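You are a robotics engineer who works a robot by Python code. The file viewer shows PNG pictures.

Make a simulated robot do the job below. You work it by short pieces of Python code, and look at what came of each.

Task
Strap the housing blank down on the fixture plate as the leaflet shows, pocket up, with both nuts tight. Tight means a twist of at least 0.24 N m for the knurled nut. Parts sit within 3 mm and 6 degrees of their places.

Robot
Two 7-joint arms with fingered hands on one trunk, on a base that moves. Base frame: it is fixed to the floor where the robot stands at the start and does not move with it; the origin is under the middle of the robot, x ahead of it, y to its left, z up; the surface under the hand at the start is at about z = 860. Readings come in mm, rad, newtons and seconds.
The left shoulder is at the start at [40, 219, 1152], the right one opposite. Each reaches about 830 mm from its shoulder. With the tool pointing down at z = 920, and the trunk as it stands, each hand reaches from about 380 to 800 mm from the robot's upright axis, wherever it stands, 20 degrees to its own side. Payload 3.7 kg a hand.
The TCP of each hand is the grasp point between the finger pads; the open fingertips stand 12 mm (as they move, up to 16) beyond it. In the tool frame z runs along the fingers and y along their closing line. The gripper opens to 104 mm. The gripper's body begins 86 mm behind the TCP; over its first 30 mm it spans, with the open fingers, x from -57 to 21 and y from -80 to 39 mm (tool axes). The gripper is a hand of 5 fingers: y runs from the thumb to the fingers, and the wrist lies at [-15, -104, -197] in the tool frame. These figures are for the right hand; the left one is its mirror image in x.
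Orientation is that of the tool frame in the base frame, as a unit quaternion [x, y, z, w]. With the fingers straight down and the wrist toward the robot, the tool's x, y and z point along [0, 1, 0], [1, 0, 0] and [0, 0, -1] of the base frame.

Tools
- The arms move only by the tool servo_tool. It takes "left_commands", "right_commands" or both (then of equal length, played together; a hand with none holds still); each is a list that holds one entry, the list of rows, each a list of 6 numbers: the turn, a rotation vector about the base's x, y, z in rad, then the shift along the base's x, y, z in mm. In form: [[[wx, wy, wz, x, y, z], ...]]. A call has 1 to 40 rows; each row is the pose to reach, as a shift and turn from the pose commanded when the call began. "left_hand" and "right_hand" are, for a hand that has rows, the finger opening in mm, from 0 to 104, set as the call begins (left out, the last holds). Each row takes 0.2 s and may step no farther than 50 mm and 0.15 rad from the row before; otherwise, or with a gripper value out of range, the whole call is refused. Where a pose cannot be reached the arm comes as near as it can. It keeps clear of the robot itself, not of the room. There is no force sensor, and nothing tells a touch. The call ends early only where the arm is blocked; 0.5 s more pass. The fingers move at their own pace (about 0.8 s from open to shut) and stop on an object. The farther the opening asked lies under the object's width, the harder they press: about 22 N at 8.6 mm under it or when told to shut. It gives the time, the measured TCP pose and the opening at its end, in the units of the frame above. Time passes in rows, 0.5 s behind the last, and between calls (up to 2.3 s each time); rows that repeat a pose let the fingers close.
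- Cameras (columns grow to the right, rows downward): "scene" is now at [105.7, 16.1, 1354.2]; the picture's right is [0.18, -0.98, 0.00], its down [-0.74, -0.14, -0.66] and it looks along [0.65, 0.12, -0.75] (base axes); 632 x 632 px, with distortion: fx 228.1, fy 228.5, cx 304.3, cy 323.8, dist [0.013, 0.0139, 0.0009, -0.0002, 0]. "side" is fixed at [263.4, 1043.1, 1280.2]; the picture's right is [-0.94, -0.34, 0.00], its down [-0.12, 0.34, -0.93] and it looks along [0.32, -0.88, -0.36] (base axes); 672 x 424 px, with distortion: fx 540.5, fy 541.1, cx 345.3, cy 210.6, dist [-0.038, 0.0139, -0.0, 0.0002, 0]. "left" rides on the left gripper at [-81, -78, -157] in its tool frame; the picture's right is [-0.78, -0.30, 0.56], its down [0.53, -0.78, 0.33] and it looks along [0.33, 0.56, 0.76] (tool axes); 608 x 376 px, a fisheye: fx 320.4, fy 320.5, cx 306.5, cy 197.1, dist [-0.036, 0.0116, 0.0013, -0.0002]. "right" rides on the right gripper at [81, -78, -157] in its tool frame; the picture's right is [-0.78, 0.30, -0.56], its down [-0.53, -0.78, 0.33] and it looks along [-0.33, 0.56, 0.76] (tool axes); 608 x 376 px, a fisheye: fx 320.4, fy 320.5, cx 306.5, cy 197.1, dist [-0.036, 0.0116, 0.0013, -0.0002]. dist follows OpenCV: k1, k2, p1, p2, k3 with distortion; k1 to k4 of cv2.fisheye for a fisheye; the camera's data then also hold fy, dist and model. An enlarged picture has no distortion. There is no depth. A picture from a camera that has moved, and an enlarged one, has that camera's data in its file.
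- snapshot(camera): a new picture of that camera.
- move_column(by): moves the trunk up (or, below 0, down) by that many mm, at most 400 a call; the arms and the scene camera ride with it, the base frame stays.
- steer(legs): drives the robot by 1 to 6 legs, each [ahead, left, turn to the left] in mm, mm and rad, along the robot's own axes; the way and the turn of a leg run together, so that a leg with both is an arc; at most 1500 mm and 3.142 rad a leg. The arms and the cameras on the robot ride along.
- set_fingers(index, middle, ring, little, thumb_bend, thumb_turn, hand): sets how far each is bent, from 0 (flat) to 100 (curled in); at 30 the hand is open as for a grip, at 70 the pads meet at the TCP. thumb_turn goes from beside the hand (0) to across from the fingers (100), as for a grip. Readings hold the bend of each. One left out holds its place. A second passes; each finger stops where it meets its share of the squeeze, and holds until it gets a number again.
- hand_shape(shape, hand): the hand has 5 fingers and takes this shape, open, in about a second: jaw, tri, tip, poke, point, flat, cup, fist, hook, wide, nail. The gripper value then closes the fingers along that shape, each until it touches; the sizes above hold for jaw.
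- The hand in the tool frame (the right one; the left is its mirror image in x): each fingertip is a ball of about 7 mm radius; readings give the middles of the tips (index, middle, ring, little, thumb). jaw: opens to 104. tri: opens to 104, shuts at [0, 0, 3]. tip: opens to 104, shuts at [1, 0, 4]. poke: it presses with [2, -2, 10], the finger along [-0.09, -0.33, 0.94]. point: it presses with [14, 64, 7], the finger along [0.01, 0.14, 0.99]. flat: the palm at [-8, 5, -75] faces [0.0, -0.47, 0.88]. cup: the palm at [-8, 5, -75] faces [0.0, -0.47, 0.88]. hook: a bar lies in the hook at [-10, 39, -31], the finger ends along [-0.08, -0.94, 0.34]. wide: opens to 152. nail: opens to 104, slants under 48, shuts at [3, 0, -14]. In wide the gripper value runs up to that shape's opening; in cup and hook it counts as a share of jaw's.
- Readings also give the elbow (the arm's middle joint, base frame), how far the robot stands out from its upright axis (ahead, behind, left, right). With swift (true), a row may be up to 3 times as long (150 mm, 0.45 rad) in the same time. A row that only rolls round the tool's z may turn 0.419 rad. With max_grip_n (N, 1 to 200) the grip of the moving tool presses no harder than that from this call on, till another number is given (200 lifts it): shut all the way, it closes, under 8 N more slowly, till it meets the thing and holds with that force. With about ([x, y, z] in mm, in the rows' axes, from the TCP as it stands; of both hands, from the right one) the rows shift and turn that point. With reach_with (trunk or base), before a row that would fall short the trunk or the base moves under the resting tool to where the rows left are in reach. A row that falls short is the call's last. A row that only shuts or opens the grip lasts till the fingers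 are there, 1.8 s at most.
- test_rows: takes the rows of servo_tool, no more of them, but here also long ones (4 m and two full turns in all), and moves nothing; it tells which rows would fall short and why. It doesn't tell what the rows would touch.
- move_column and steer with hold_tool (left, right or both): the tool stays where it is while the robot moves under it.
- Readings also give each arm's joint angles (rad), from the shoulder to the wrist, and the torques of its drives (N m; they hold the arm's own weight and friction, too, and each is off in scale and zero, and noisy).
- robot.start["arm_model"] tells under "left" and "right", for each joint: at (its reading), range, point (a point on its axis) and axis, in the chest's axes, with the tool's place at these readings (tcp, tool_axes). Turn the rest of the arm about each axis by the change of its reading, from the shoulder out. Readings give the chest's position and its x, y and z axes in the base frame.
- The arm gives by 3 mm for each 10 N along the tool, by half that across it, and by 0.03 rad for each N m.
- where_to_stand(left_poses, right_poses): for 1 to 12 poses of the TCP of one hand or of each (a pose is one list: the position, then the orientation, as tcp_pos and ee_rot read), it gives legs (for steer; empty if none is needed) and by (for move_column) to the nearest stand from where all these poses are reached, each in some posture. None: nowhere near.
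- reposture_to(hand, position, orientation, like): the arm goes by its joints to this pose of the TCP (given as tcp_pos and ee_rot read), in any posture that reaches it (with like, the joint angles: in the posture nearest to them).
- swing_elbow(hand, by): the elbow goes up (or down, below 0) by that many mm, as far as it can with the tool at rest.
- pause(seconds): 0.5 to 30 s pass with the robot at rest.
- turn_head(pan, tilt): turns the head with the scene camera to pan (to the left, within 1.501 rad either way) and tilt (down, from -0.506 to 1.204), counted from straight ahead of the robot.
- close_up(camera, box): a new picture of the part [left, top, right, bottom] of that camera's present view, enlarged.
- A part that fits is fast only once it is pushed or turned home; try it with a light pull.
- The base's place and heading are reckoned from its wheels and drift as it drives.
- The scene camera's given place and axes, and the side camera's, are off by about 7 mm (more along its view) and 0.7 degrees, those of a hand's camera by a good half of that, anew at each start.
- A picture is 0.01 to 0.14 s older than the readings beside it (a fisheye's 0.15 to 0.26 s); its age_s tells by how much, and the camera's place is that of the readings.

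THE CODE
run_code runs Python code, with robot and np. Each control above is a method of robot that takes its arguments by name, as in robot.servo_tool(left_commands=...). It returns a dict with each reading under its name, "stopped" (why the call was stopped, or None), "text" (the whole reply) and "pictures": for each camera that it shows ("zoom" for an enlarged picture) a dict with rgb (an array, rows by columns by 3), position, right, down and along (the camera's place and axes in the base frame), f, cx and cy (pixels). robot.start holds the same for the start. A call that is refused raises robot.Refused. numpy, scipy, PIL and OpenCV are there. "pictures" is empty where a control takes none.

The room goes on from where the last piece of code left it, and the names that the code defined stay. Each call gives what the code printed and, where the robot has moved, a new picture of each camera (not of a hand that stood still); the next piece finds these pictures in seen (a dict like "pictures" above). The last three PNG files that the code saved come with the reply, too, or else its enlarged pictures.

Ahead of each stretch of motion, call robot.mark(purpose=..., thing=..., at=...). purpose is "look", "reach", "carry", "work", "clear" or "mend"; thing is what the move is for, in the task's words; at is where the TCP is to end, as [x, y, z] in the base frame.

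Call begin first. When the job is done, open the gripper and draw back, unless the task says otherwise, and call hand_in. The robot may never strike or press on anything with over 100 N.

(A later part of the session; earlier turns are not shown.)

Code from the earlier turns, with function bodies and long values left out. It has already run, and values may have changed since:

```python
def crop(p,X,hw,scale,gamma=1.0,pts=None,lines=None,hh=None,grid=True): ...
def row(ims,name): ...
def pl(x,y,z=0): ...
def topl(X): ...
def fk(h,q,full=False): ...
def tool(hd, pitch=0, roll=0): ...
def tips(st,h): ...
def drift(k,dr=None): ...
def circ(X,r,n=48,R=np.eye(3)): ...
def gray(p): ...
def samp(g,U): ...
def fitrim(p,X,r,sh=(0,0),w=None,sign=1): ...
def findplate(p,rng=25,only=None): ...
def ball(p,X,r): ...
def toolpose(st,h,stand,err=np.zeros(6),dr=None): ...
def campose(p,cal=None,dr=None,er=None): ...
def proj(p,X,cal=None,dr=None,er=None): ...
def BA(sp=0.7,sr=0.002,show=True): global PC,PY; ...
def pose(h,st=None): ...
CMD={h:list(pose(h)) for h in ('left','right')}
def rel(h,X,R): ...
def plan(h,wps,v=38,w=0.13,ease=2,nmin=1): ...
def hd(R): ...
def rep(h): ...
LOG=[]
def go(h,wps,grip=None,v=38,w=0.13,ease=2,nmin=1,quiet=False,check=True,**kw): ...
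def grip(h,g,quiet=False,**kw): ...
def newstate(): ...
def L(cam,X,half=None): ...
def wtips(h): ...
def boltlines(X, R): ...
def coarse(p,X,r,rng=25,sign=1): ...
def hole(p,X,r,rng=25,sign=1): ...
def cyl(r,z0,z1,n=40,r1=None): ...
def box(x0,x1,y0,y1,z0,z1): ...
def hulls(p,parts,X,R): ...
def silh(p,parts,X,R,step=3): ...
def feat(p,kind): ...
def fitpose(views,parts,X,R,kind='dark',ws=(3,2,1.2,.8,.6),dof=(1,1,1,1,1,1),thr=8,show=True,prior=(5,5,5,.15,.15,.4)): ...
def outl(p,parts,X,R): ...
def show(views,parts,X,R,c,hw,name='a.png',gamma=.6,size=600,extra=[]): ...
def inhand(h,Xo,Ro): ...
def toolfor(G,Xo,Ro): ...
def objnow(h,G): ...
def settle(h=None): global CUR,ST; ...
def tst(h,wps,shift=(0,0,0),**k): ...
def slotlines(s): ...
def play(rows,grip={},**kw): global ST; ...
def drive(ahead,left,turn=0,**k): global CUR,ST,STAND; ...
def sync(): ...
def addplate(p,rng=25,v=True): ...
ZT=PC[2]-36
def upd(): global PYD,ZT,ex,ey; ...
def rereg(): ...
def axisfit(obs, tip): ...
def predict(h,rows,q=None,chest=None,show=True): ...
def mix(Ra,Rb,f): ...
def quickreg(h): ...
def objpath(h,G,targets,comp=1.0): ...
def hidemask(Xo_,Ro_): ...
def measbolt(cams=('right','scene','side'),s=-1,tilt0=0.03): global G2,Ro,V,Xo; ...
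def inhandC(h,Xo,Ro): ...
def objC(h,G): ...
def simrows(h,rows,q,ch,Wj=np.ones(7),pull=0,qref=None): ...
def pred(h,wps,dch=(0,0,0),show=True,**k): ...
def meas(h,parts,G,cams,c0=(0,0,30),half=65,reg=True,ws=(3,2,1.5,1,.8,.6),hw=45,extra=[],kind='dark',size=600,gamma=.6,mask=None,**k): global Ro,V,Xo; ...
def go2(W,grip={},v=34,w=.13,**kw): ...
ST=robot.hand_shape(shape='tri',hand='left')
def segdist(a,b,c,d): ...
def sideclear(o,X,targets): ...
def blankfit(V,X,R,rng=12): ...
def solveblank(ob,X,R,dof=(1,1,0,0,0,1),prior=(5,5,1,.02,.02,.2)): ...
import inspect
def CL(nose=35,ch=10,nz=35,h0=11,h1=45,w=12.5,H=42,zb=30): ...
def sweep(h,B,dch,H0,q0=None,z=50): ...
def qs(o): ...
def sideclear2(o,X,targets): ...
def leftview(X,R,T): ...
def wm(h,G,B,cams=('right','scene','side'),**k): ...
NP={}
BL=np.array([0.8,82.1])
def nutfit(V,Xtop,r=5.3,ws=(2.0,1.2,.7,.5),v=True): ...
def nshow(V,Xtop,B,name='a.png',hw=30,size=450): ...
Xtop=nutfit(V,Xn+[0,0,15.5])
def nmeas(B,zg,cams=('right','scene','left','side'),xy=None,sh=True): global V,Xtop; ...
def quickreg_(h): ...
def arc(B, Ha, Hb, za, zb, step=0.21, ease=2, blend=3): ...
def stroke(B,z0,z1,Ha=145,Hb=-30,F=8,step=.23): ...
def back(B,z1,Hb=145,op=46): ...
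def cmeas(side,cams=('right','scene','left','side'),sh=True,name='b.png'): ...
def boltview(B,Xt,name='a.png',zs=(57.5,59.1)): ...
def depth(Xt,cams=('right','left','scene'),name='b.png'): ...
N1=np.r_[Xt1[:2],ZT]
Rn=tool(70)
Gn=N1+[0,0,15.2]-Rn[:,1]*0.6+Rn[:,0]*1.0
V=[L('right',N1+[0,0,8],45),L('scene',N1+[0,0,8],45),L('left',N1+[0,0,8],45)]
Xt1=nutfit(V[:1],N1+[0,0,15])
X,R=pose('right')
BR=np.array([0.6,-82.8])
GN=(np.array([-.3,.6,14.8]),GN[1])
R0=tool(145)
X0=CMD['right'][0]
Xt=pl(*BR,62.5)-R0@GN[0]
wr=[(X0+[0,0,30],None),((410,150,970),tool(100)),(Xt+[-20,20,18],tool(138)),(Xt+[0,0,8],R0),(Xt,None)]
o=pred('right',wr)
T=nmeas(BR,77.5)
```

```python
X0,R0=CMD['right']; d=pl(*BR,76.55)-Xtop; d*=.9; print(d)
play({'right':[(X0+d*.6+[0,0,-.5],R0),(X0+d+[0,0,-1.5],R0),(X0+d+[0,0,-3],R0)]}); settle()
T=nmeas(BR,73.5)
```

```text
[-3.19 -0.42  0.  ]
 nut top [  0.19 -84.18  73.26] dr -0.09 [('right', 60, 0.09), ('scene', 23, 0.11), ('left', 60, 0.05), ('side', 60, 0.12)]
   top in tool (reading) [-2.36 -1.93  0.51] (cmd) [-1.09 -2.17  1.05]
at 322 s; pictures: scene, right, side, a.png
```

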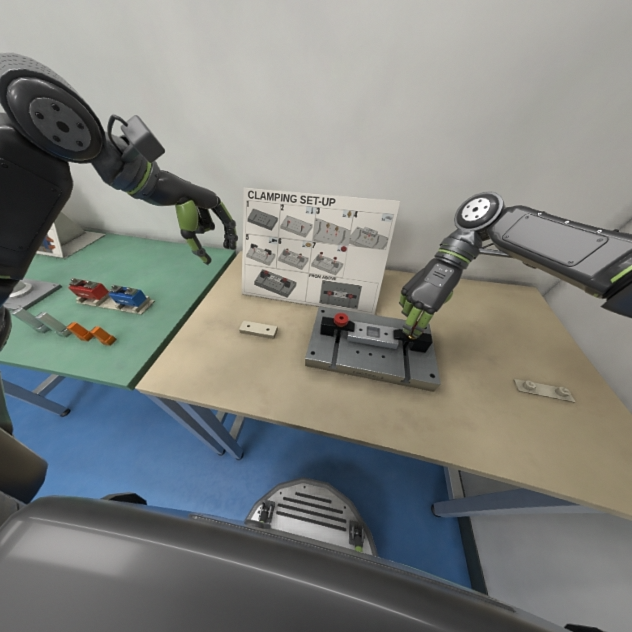

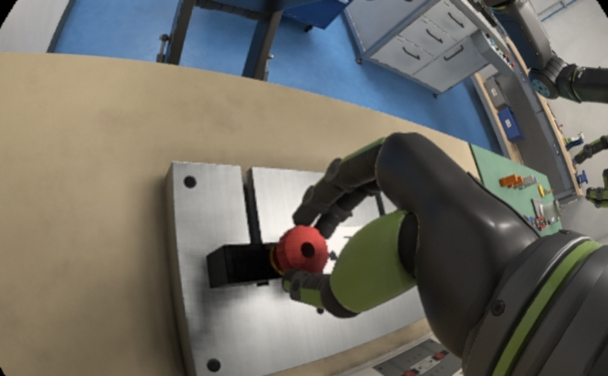

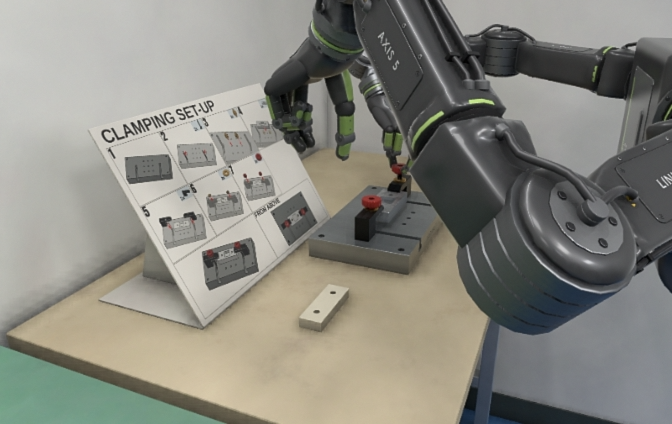

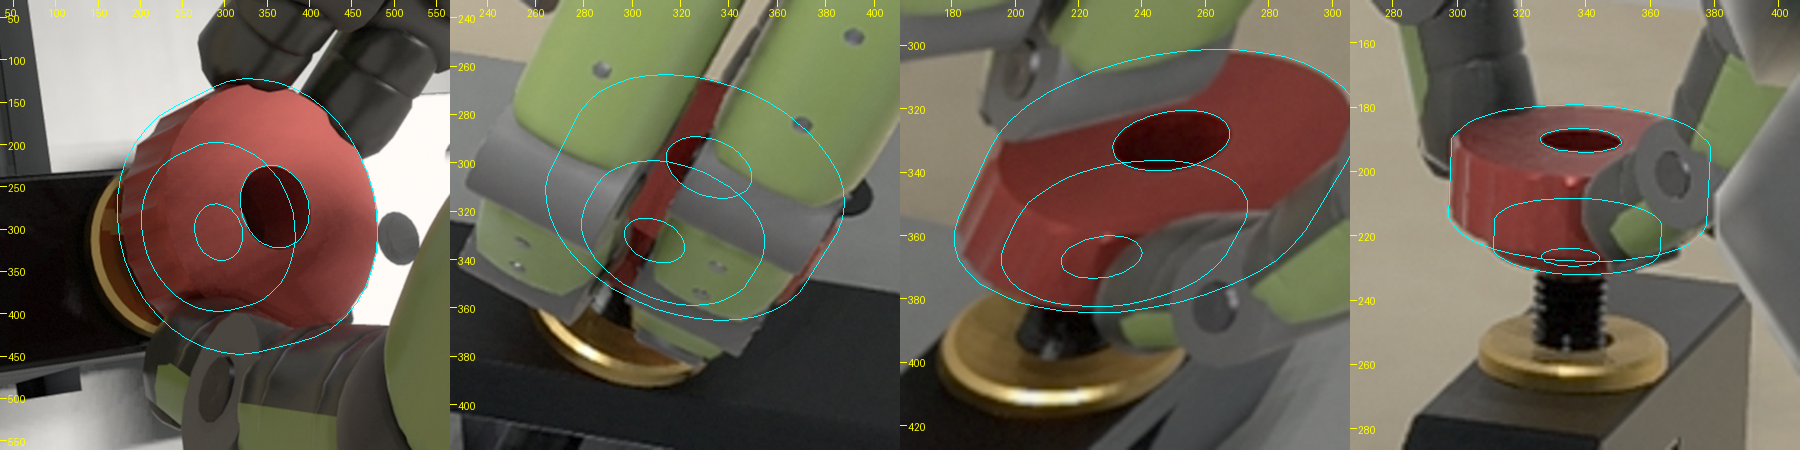

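```python
X0,R0=CMD['right']; d=np.array([.2,1.1,0])
play({'right':[(X0+d+[0,0,z],R0) for z in (-.3,-2,-4,-5.7,-6.8)]}); settle(); rep('right')
T=nmeas(BR,66.6)
```

```text
right t 324.1 tcp [513.49  47.9  964.2 ] err [ 1.47 -0.16  0.57] rot err deg [ 0.1   0.05 -0.32] hd 144.7 gap 24.6 
   q [1.644, 0.56, -1.67, 1.187, 2.269, -1.74, -1.861] elbow [356.7, -152.9, 1169.4] chestz 1150.7 
   tips [[9.1, 18.8, 4.2], [-9.3, 17.8, 4.2], [-24.5, -4.1, -64.3], [-36.3, -5.5, -71.3], [1.0, -23.5, 3.1]] tau [15.75, -0.55, 3.94, -0.07, 1.04, -0.59, 0.14]
 nut top [ -0.04 -82.52  67.07] dr -0.09 [('right', 60, 0.08), ('scene', 22, 0.03), ('left', 56, 0.06), ('side', 56, 0.15)]
   top in tool (reading) [-0.64 -0.25  1.  ] (cmd) [-1.35 -1.55  0.43]
at 324 s; pictures: scene, right, side, a.png
```

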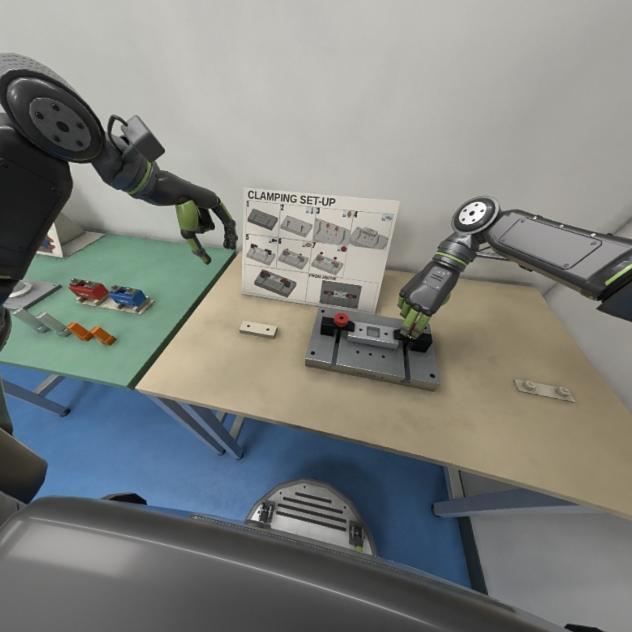

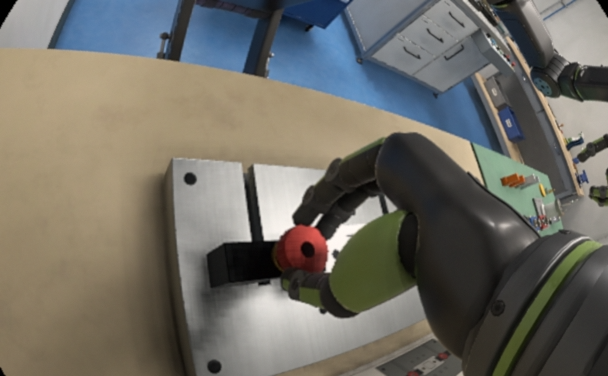

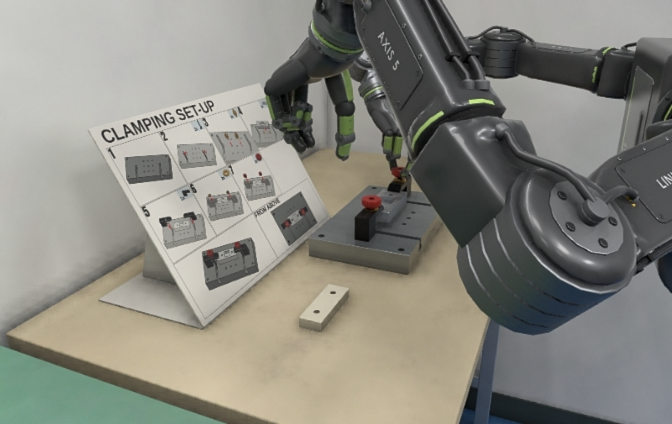

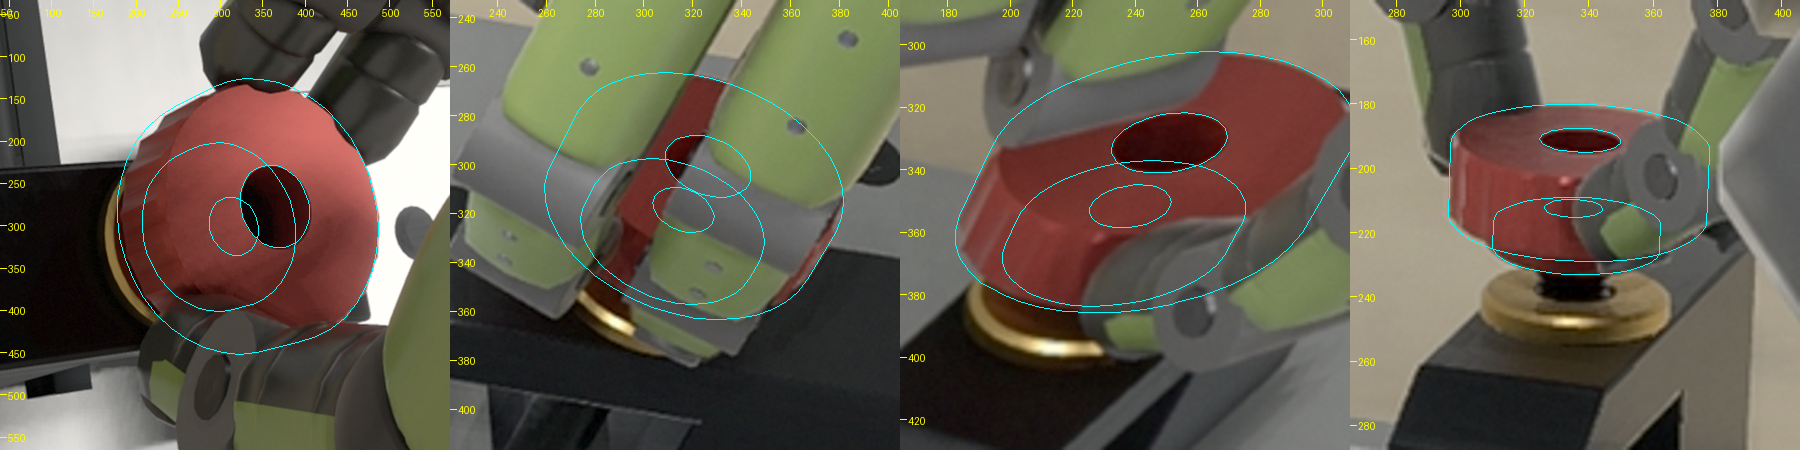

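```python
BR=np.array([0.8,-82.6]); gN=np.array([-.9,-.7,0.])
zc=topl(CMD['right'][0])[2]; print(zc)
robot.mark(purpose='work',thing='second knurled nut',at=pl(*BR,61).tolist())
play({'right':arc(BR,145,-30,zc-1,zc-2.4)}); settle(); rep('right')
T=nmeas(BR,65.2); cmeas('R')
```

```text
67.50283536670963
right t 328.4 tcp [517.28  49.3  961.2 ] err [ 1.33  0.71 -0.03] rot err deg [-0.08 -0.31  0.11] hd -29.9 gap 24.0 
   q [1.979, 0.634, -2.021, 2.047, 1.148, -1.468, 1.965] elbow [324.5, -175.0, 1246.8] chestz 1149.4 
   tips [[8.5, 16.4, 4.0], [-9.3, 18.1, 4.5], [-24.5, -4.1, -64.3], [-36.3, -5.5, -71.3], [-0.4, -22.6, 2.8]] tau [12.11, -1.32, 2.98, -0.72, -0.85, -0.59, 0.22]
 nut top [  0.46 -82.33  65.08] dr -0.05 [('right', 60, 0.07), ('left', 60, 0.04), ('side', 60, 0.08)]
   top in tool (reading) [-2.1  -1.93 -0.02] (cmd) [-0.82 -1.12  0.02]
 clamp R [  0.71 -82.21] turn -0.5
at 328 s; pictures: scene, right, side, a.png, b.png
```

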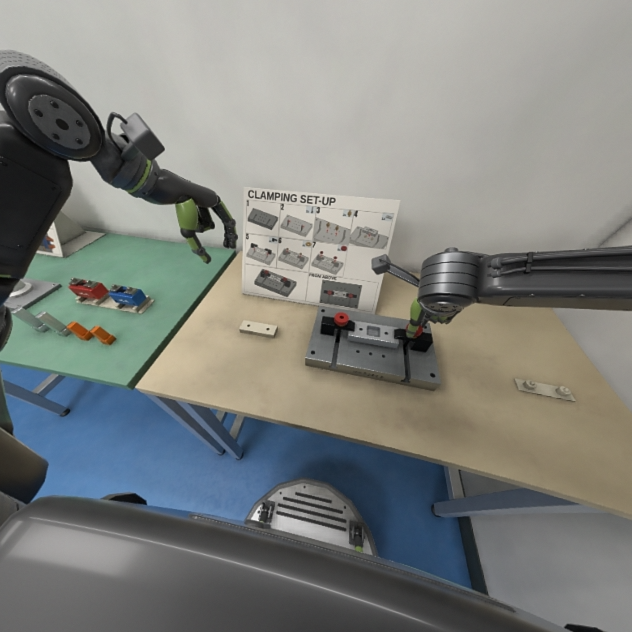

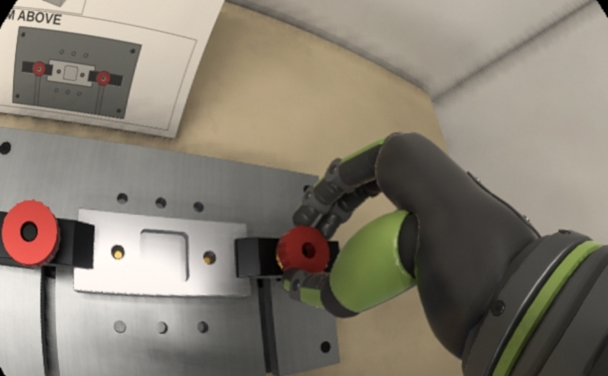

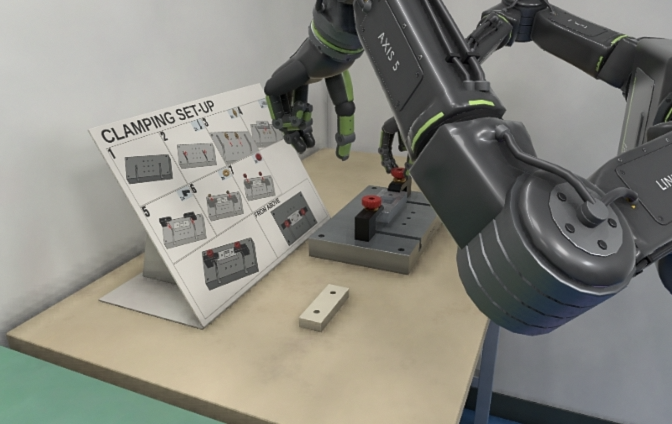

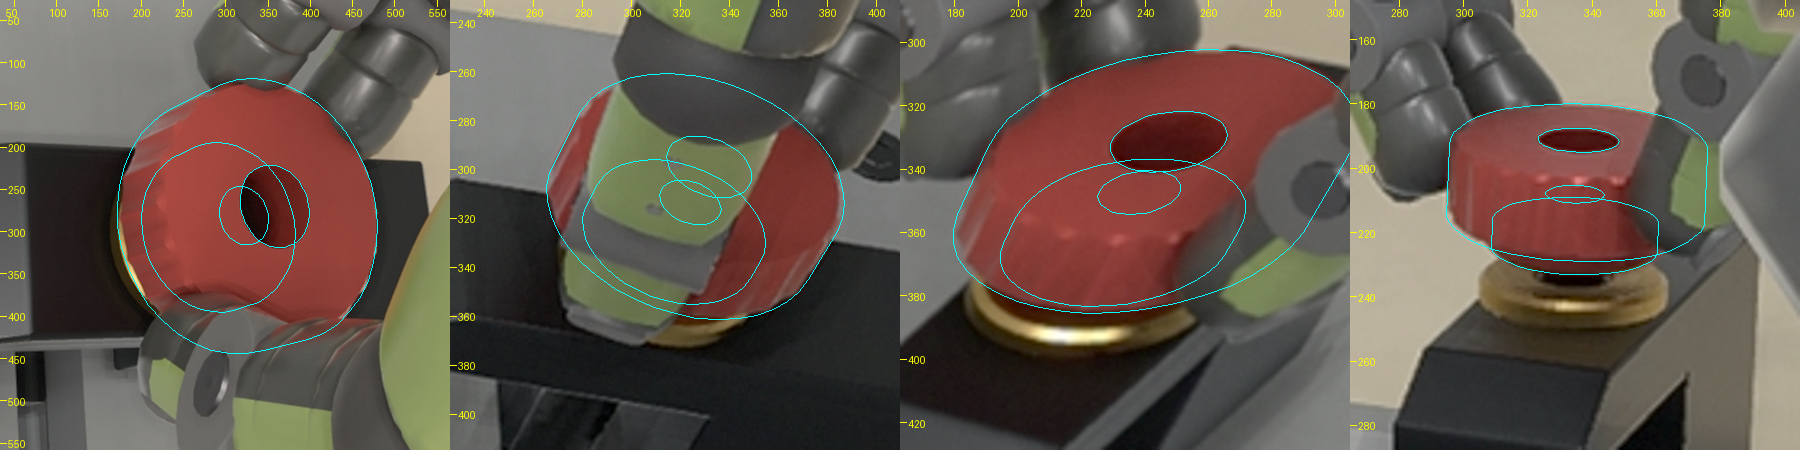

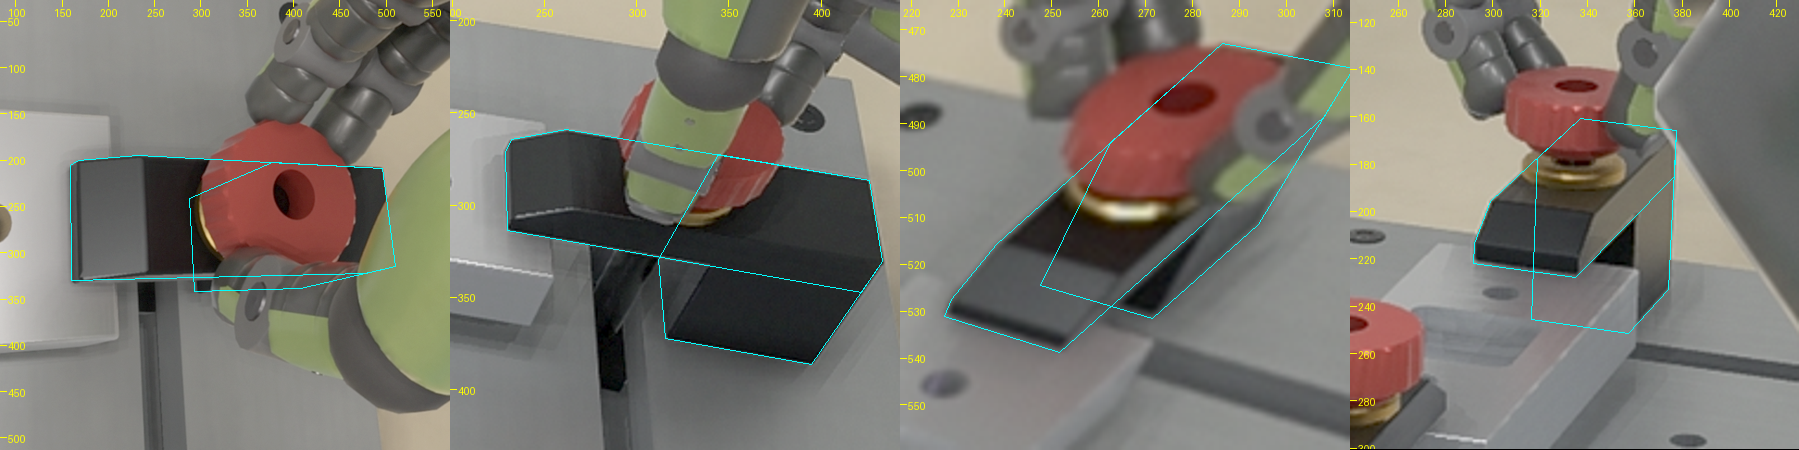

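```python
gN=np.array([-.5,.1,0.]); zt=T[2]
for i in range(3):
    back(BR,zt-.3); stroke(BR,zt-.3,zt-1.1); settle()
    print(ST['right_joint angles'],ST['right_elbow'],ST['right_fingertips'])
    T=nmeas(BR,zt-.7); dz=zt-T[2]; zt=T[2]; Xc,Rc_=cmeas('R')
    if np.linalg.norm(topl(Xc)[:2]-BR)>1.6 or dz<.25 or ST['right_elbow'][1]<-320: break
```

```text
[1.883, 0.665, -1.909, 2.049, 1.105, -1.545, 1.932] [328.9, -181.3, 1224.3] [[9.3, 20.1, 3.3], [-8.9, 20.6, 4.7], [-25.8, -4.0, -64.9], [-37.6, -6.0, -69.8], [0.0, -20.8, 3.4]]
 nut top [  2.25 -82.14  64.98] dr -0.05 [('right', 60, 0.05), ('left', 60, 0.08), ('side', 60, 0.12)]
   top in tool (reading) [ 0.53  0.59 -0.8 ] (cmd) [ 0.58  1.17 -0.99]
 clamp R [  0.76 -82.14] turn -0.6
at 337 s; pictures: scene, side, a.png, b.png
```

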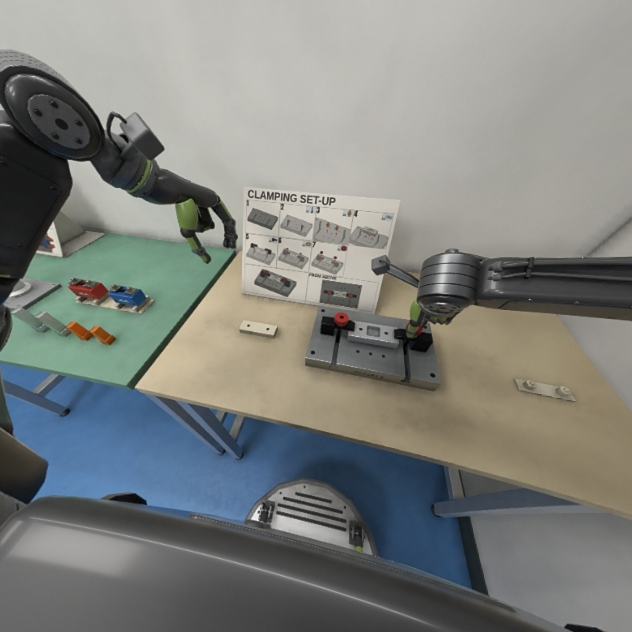

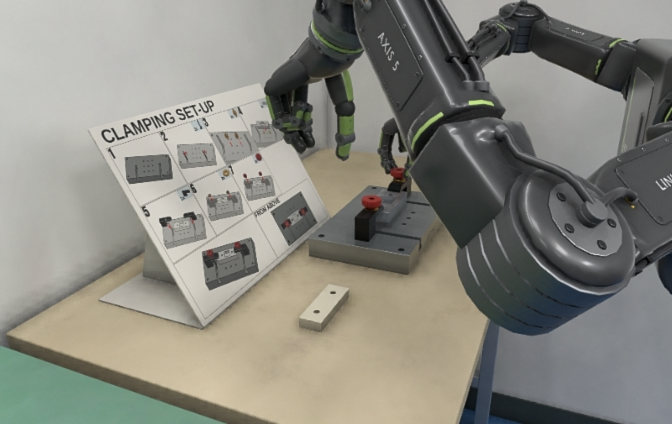

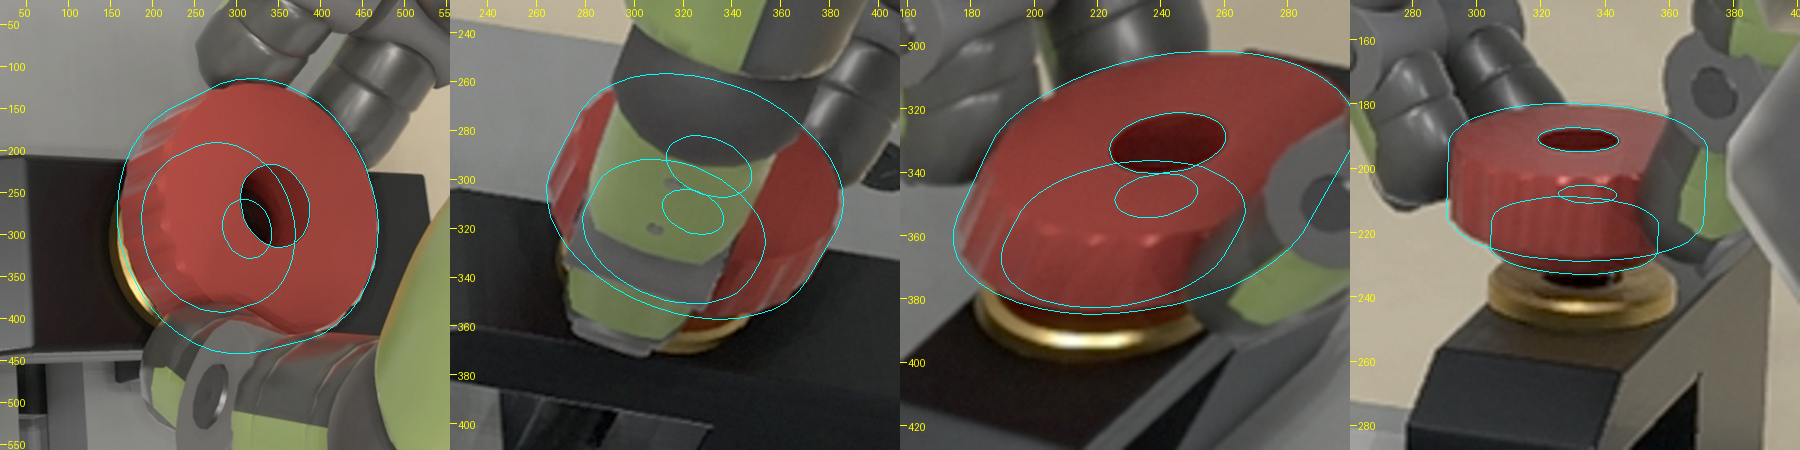

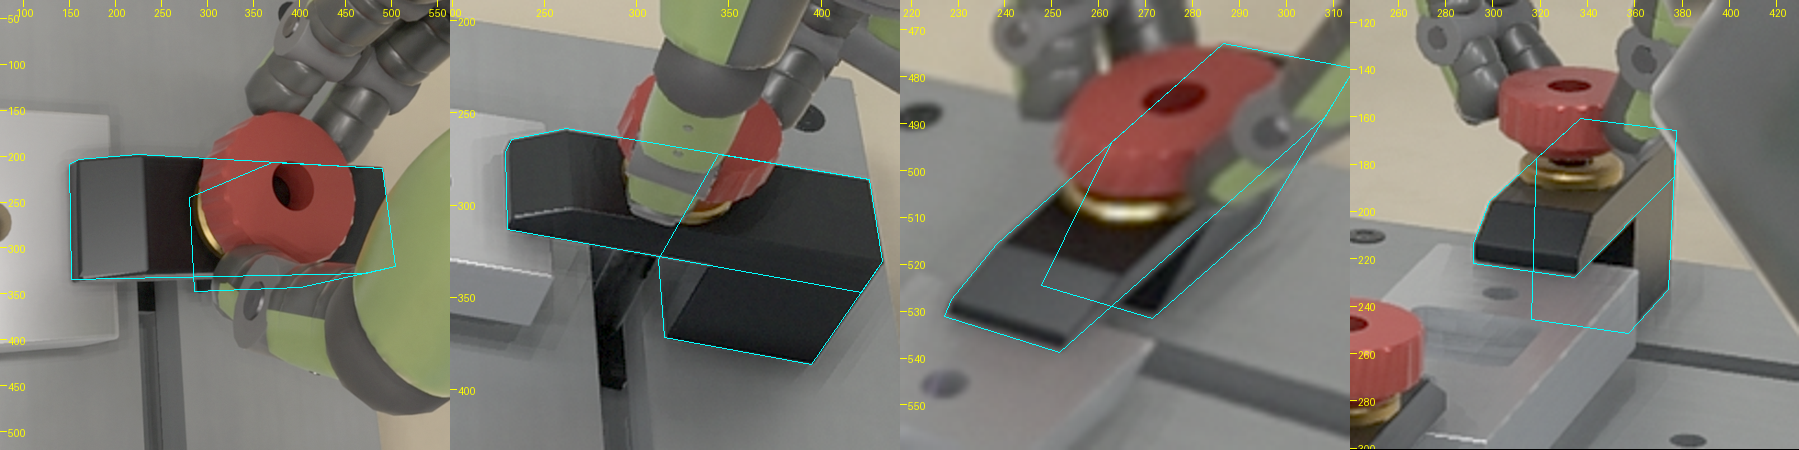

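```python
src=inspect.getsource(depth).replace('np.arange(.3,7,.05)','np.arange(.3,9,.05)'); exec(src)
depth(Xtop,cams=('right',),name='c.png')
back(BR,zt-.5); stroke(BR,zt-.5,zt-1.6); settle()
print(ST['right_joint angles'],ST['right_elbow'],ST['right_fingertips'])
T=nmeas(BR,zt-.7); zt=T[2]; Xc,Rc_=cmeas('R',sh=False); depth(Xtop,cams=('right',))
```

```text
bolt end below nut top [('right', np.float64(7.05), np.float64(0.13))]
[1.85, 0.672, -1.869, 2.049, 1.091, -1.573, 1.92] [328.4, -184.2, 1213.5] [[8.4, 17.8, 4.6], [-9.3, 17.9, 4.0], [-24.5, -4.4, -65.3], [-37.1, -5.5, -70.7], [-0.4, -22.6, 3.0]]
 nut top [  0.76 -80.99  63.76] dr -0.02 [('right', 60, 0.08), ('left', 60, 0.05), ('side', 60, 0.05)]
   top in tool (reading) [ 0.59 -1.11 -0.69] (cmd) [ 0.9  -0.68 -0.39]
 clamp R [  0.76 -82.1 ] turn -0.6
 bolt end below nut top [('right', np.float64(6.1), np.float64(0.18))]
at 346 s; pictures: scene, side, c.png, a.png, b.png
```

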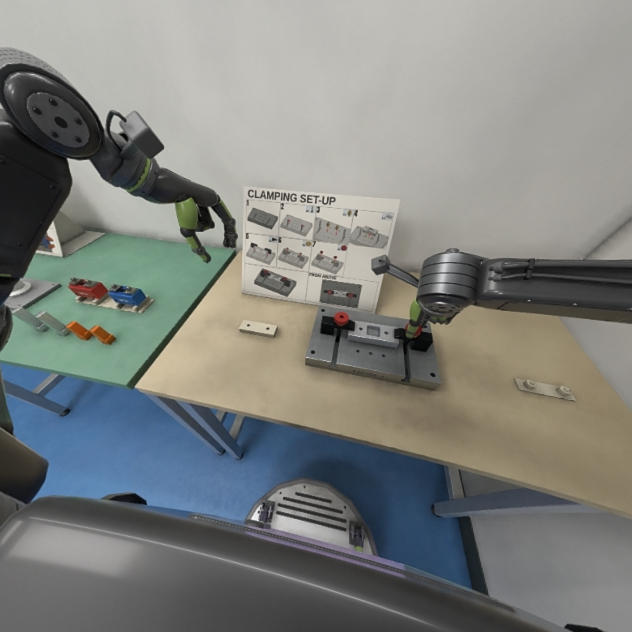

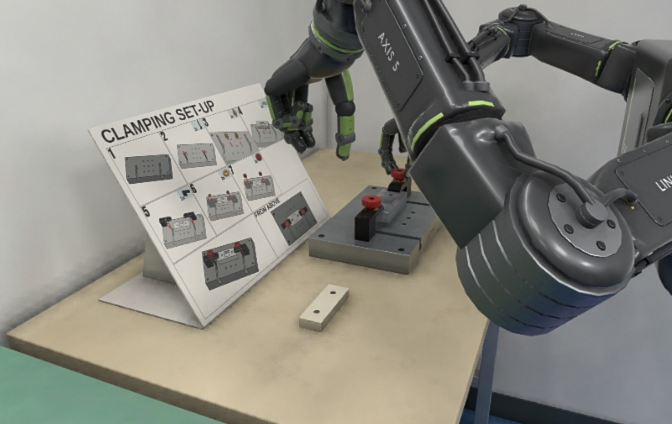

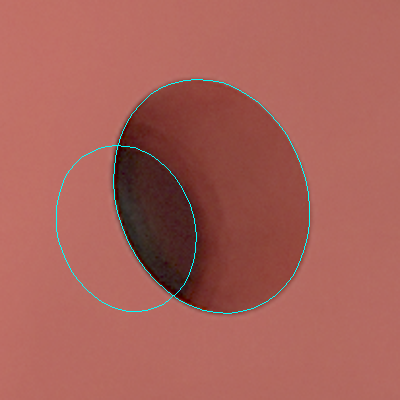

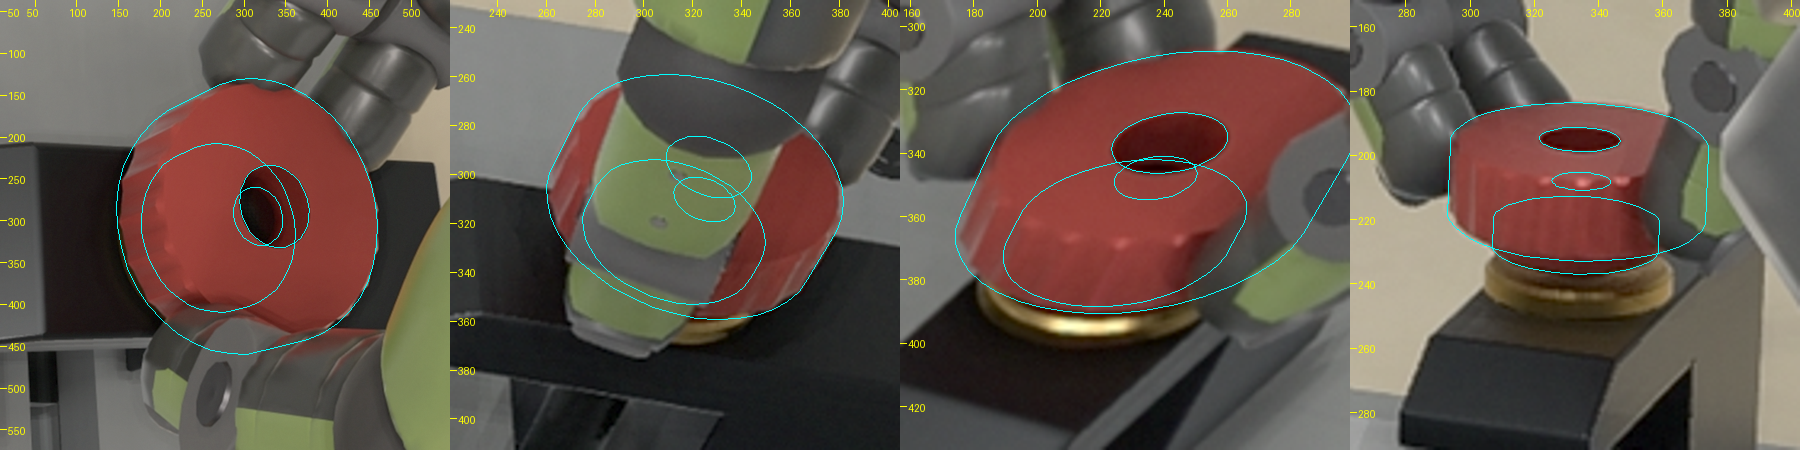

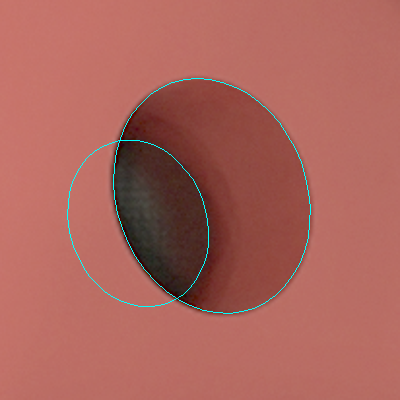

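```python
for i in range(5):
    z1=max(zt-1.0,60.7)
    back(BR,zt-.2); stroke(BR,zt-.2,z1); settle()
    print(ST['right_elbow'],ST['right_fingertips'][0:2],ST['right_fingertips'][4])
    T=nmeas(BR,max(zt-.7,60.8)); zt=T[2]; Xc,Rc_=cmeas('R',sh=False); dd=depth(Xtop,cams=('right',))
    if np.linalg.norm(topl(Xc)[:2]-BR)>1.7 or dd<2.5 or ST['right_elbow'][1]<-320: break
```

```text
[327.5, -184.0, 1219.5] [[9.5, 18.9, 3.6], [-9.2, 18.9, 3.7]] [-0.5, -22.0, 2.8]
 nut top [  0.96 -82.05  63.02] dr -0.06 [('right', 60, 0.07), ('left', 60, 0.05), ('side', 60, 0.07)]
   top in tool (reading) [ 0.08 -0.87  0.25] (cmd) [ 0.06 -0.02 -0.26]
 clamp R [  0.74 -82.09] turn -0.6
 bolt end below nut top [('right', np.float64(7.95), np.float64(0.21))]
[328.1, -182.1, 1222.9] [[8.6, 19.4, 4.4], [-9.2, 20.8, 4.2]] [0.5, -22.3, 3.0]
 nut top [  1.44 -82.34  62.36] dr -0.07 [('right', 60, 0.05), ('left', 60, 0.06), ('side', 60, 0.09)]
   top in tool (reading) [-0.14 -0.43  0.51] (cmd) [ 0.03  0.55 -0.34]
 clamp R [  0.75 -82.12] turn -0.7
 bolt end below nut top [('right', np.float64(6.7), np.float64(0.22))]
[328.4, -184.2, 1213.7] [[9.0, 18.0, 3.9], [-9.1, 19.7, 3.9]] [-0.3, -21.1, 2.8]
 nut top [  0.48 -82.79  61.63] dr -0.08 [('right', 60, 0.09), ('left', 60, 0.06), ('side', 60, 0.08)]
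   top in tool (reading) [-1.49 -0.55 -1.55] (cmd) [-0.82 -0.09 -0.27]
 clamp R [  1.06 -82.16] turn -0.9
 bolt end below nut top [('right', np.float64(4.35), np.float64(0.26))]
[329.8, -185.0, 1219.4] [[8.8, 18.6, 4.1], [-9.3, 20.0, 3.9]] [0.4, -21.2, 3.0]
 nut top [  1.   -82.86  61.11] dr -0.09 [('right', 60, 0.09), ('left', 60, 0.07), ('side', 60, 0.1)]
   top in tool (reading) [ 0.4   0.7  -1.03] (cmd) [-0.63  0.4  -0.41]
 clamp R [  0.97 -81.98] turn -0.9
 bolt end below nut top [('right', np.float64(3.55), np.float64(0.44))]
[327.5, -181.8, 1223.0] [[9.2, 18.6, 3.7], [-9.2, 19.1, 3.3]] [-0.8, -21.8, 2.9]
 nut top [  0.65 -81.27  60.98] dr -0.07 [('right', 60, 0.08), ('left', 60, 0.05), ('side', 60, 0.03)]
   top in tool (reading) [ 1.53  0.07 -1.21] (cmd) [ 0.61 -0.65 -0.28]
 clamp R [  0.87 -81.9 ] turn -0.7
 bolt end below nut top [('right', np.float64(2.55), np.float64(0.6))]
at 392 s; pictures: scene, right, side, a.png, b.png
```

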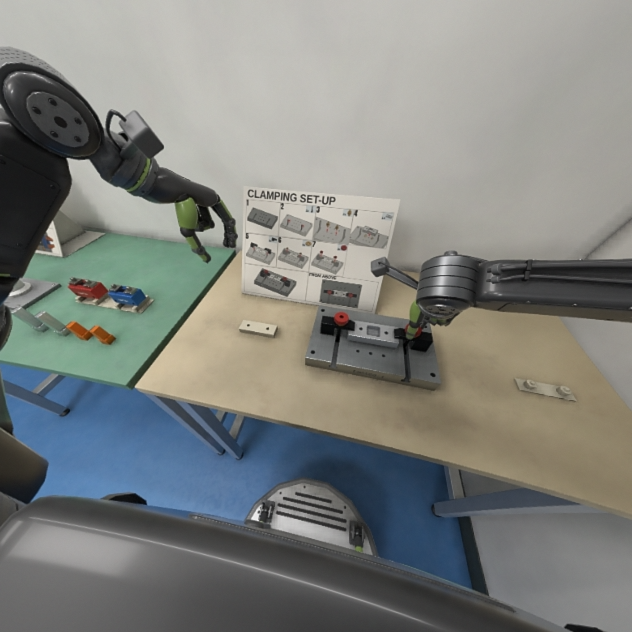

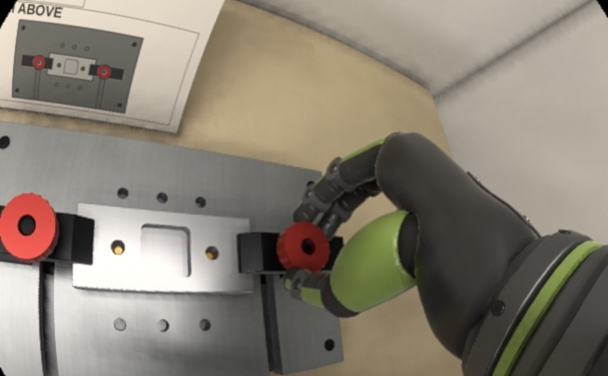

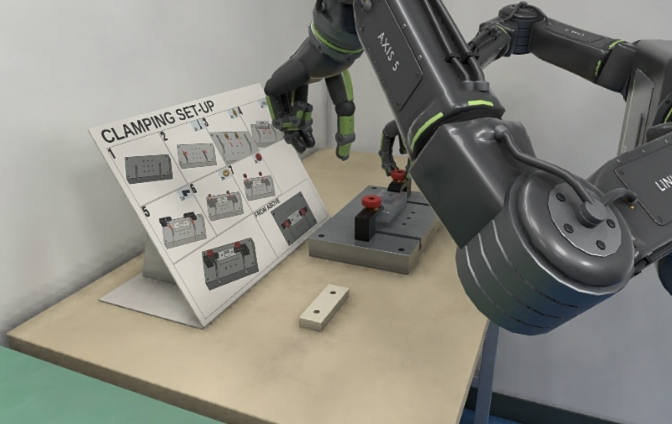

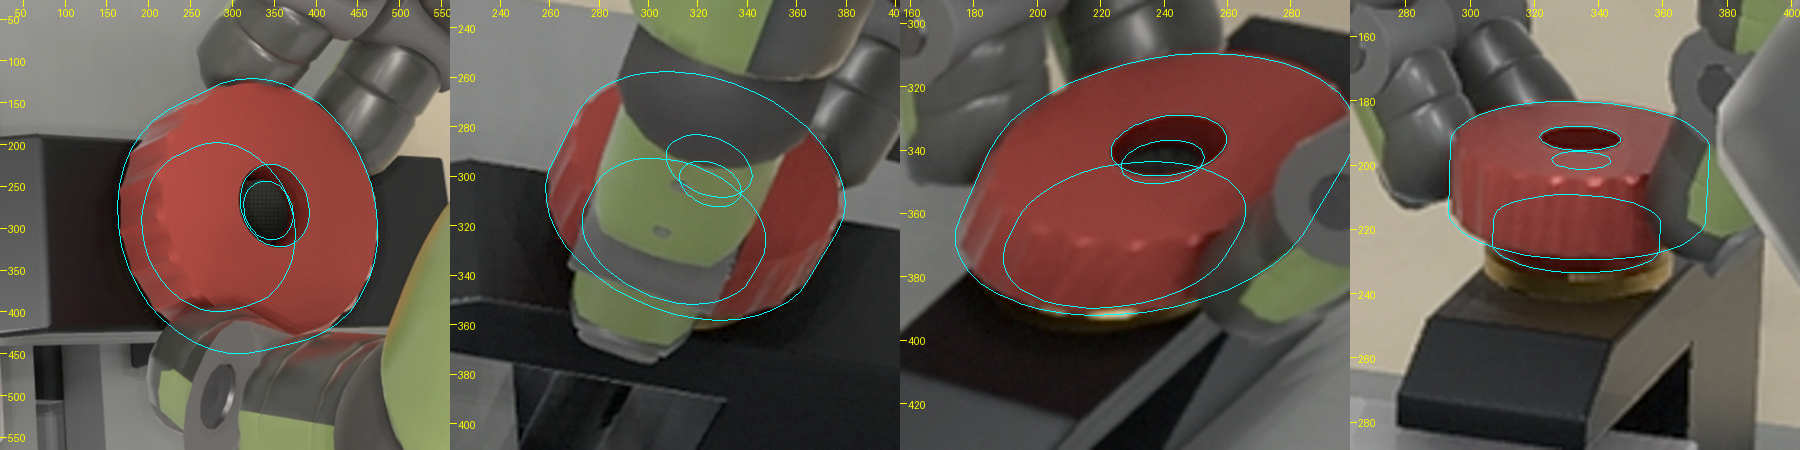

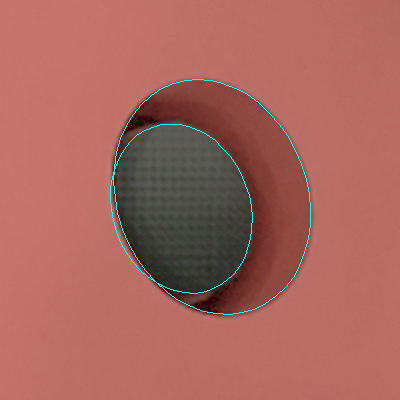

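```python
def twist(st,h='right'):
    # moment at the wrist along wrist->TCP (free of forces at the TCP), as a twist about the tool's z; holds the hand's own weight too
    x,Q,pts,axs=fk(h,np.array(st[h+'_joint angles']),True); tau=np.array(st[h+'_joint torques'])
    M=np.linalg.solve(axs[4:7],tau[4:7]); r=x-pts[5]; r/=np.linalg.norm(r); return (M@r)/(Q[:,2]@r)
base=[(round(hd(c['right'][1])),round(twist(r),2)) for r,c in LOG[-34:]]; print(base)
def rd(tag=''):
    print(tag,'hd %.1f'%hd(pose('right')[1]),'twist %.2f'%twist(ST),'tau',ST['right_joint torques'][4:],'gap',ST['right_finger_gap'],[ST['right_fingertips'][i] for i in (0,1,4)],ST['right_bend'])
back(BR,60.6); rd('open')
stroke(BR,60.6,60.5,Ha=145,Hb=30,F=200,step=.2); rd('grip'); settle(); rd('rest')
T=nmeas(BR,60.8); Xc,Rc_=cmeas('R',sh=False); dd=depth(Xtop,cams=('right',))
```

```text
[(-30, np.float64(0.15)), (145, np.float64(0.13)), (-30, np.float64(0.21)), (145, np.float64(0.09)), (-30, np.float64(0.11)), (145, np.float64(0.1)), (-30, np.float64(0.2)), (145, np.float64(0.09)), (-30, np.float64(0.28)), (145, np.float64(0.12)), (-30, np.float64(0.3)), (145, np.float64(-0.0)), (-30, np.float64(0.11)), (-30, np.float64(0.13)), (70, np.float64(0.29)), (70, np.float64(0.22)), (145, np.float64(0.13)), (145, np.float64(0.0)), (145, np.float64(0.05)), (-30, np.float64(0.26)), (145, np.float64(0.19)), (-30, np.float64(0.19)), (145, np.float64(-0.02)), (-30, np.float64(0.25)), (145, np.float64(0.01)), (-30, np.float64(0.05)), (145, np.float64(0.03)), (-30, np.float64(0.12)), (145, np.float64(0.17)), (-30, np.float64(0.18)), (145, np.float64(0.11)), (-30, np.float64(0.24)), (145, np.float64(0.05)), (-30, np.float64(0.13))]
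open hd 144.9 twist 0.11 tau [0.93, -0.65, 0.23] gap 45.6 [[8.5, 30.3, 4.0], [-8.0, 29.8, 4.2], [-0.2, -31.5, 3.5]] [52.0, 52.0, 95.0, 96.0, 52.0, 100.0]
grip hd 30.4 twist 0.29 tau [-0.92, 0.8, 0.26] gap 21.5 [[8.5, 18.0, 4.0], [-9.0, 18.1, 3.6], [-1.8, -21.0, 2.9]] [61.0, 62.0, 100.0, 100.0, 62.0, 100.0]
rest hd 30.5 twist 0.24 tau [-0.98, 0.94, 0.23] gap 21.5 [[8.5, 18.0, 4.0], [-9.0, 18.1, 3.6], [-1.8, -21.0, 2.9]] [61.0, 62.0, 100.0, 100.0, 62.0, 100.0]
 nut top [  0.42 -81.84  60.9 ] dr -0.07 [('right', 58, 0.1), ('scene', 60, 0.03), ('left', 60, 0.06), ('side', 60, 0.07)]
   top in tool (reading) [ 0.77  0.75 -1.03] (cmd) [ 0.35  0.19 -0.4 ]
 clamp R [  0.77 -82.01] turn -0.7
 bolt end below nut top [('right', np.float64(2.05), np.float64(0.64))]
at 400 s; pictures: scene, right, side, a.png, b.png
```

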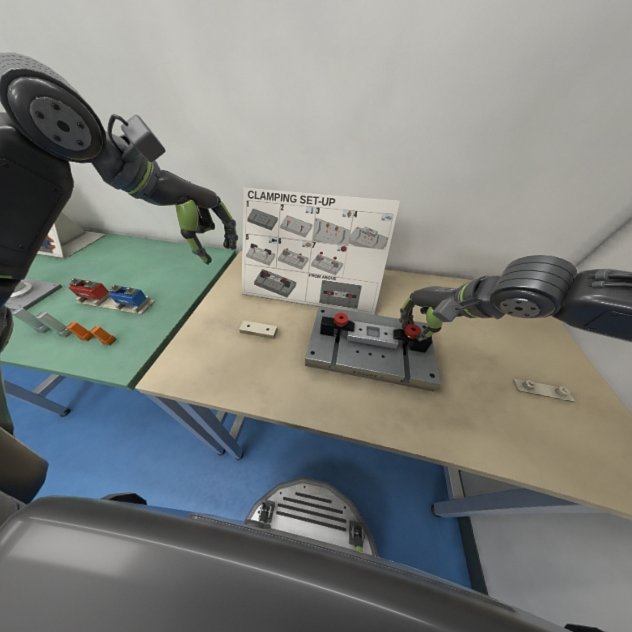

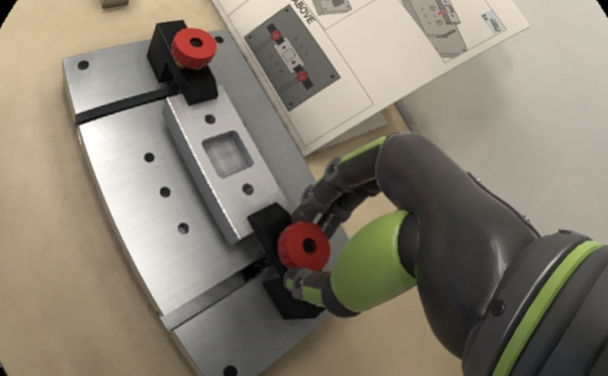

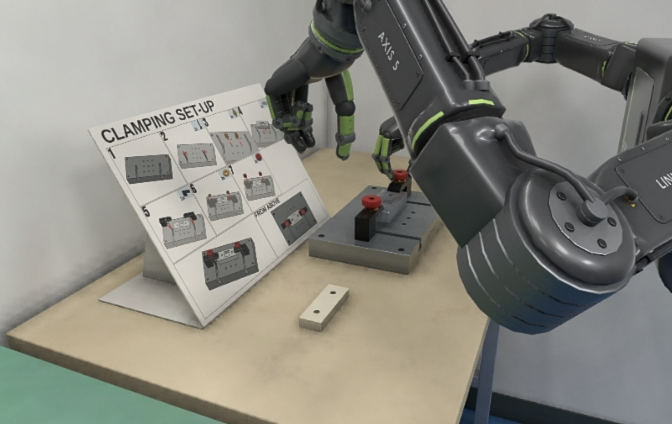

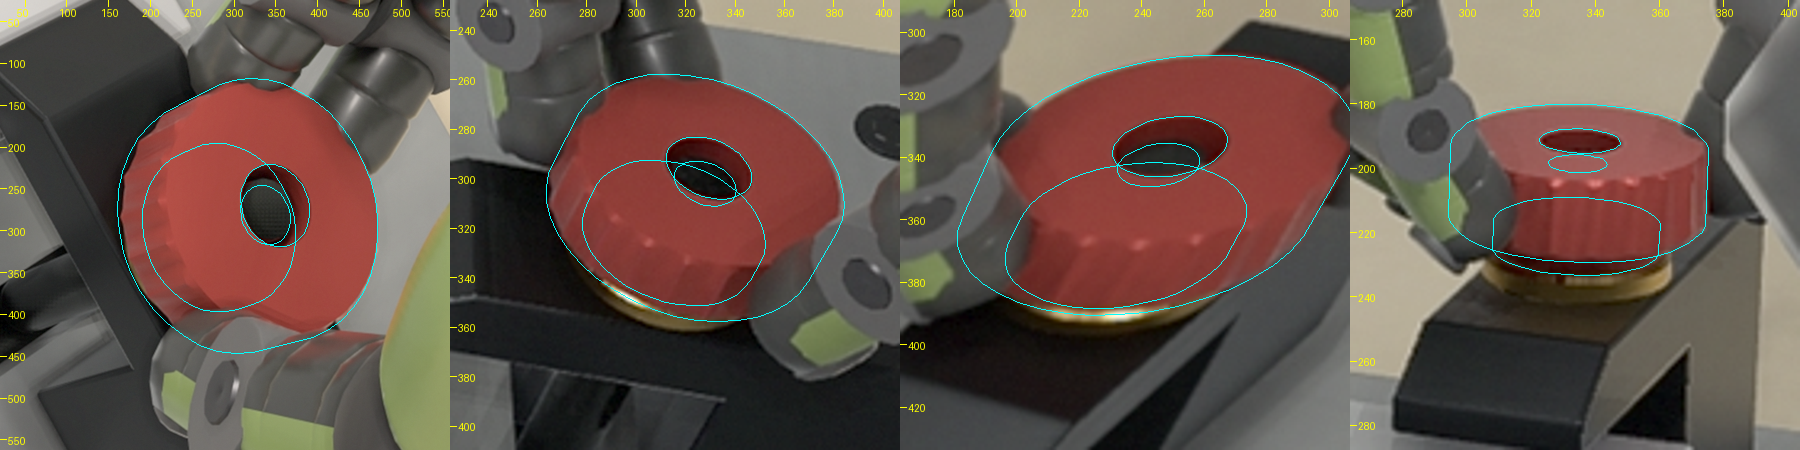

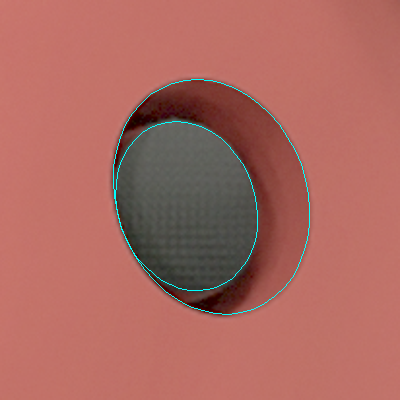

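```python
def knurl(cam='right',z=-5,r=16.8,Xt=None):
    Xt=Xtop if Xt is None else Xt
    p=L(cam,Xt-[0,0,5],{'right':42,'left':30,'scene':30,'side':14}[cam]); return p
def kshow(ps,Xs,name='c.png',hw=27,size=600):
    ims=[]
    for p,Xt in zip(ps,Xs):
        o,Rc=campose(p); h=int(hw*p['f']/((Xt-o)@Rc[:,2])); ims.append(crop(p,Xt-[0,0,5],h,size/2/h,.7,grid=False))
    row(ims,name)
K=[(knurl(),Xtop.copy())]
play({'right':arc(BR,30,-30,60.5,60.4,step=.15)}); rd('grip'); settle(); rd('rest')
T=nmeas(BR,60.8); Xc,Rc_=cmeas('R',sh=False); dd=depth(Xtop,cams=('right',))
K.append((knurl(),Xtop.copy())); kshow(*zip(*K),size=800)
```

```text
grip hd -29.7 twist 0.46 tau [-1.27, -2.63, 0.23] gap 20.5 [[8.3, 15.0, 4.4], [-9.0, 18.8, 4.6], [0.5, -20.2, 2.6]] [64.0, 61.0, 100.0, 100.0, 59.0, 100.0]
rest hd -29.7 twist 0.45 tau [-1.5, -2.59, 0.25] gap 20.5 [[8.3, 15.0, 4.4], [-9.0, 18.8, 4.6], [0.5, -20.2, 2.6]] [64.0, 61.0, 100.0, 100.0, 59.0, 100.0]
 nut top [  0.41 -82.01  60.75] dr -0.09 [('right', 60, 0.1), ('scene', 20, 0.03), ('left', 60, 0.05), ('side', 60, 0.08)]
   top in tool (reading) [-2.19  0.05 -1.19] (cmd) [-0.16 -0.52 -0.35]
 clamp R [  0.76 -81.91] turn -1.2
 bolt end below nut top [('right', np.float64(1.95), np.float64(0.64))]
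at 403 s; pictures: scene, right, side, a.png, b.png, c.png
```

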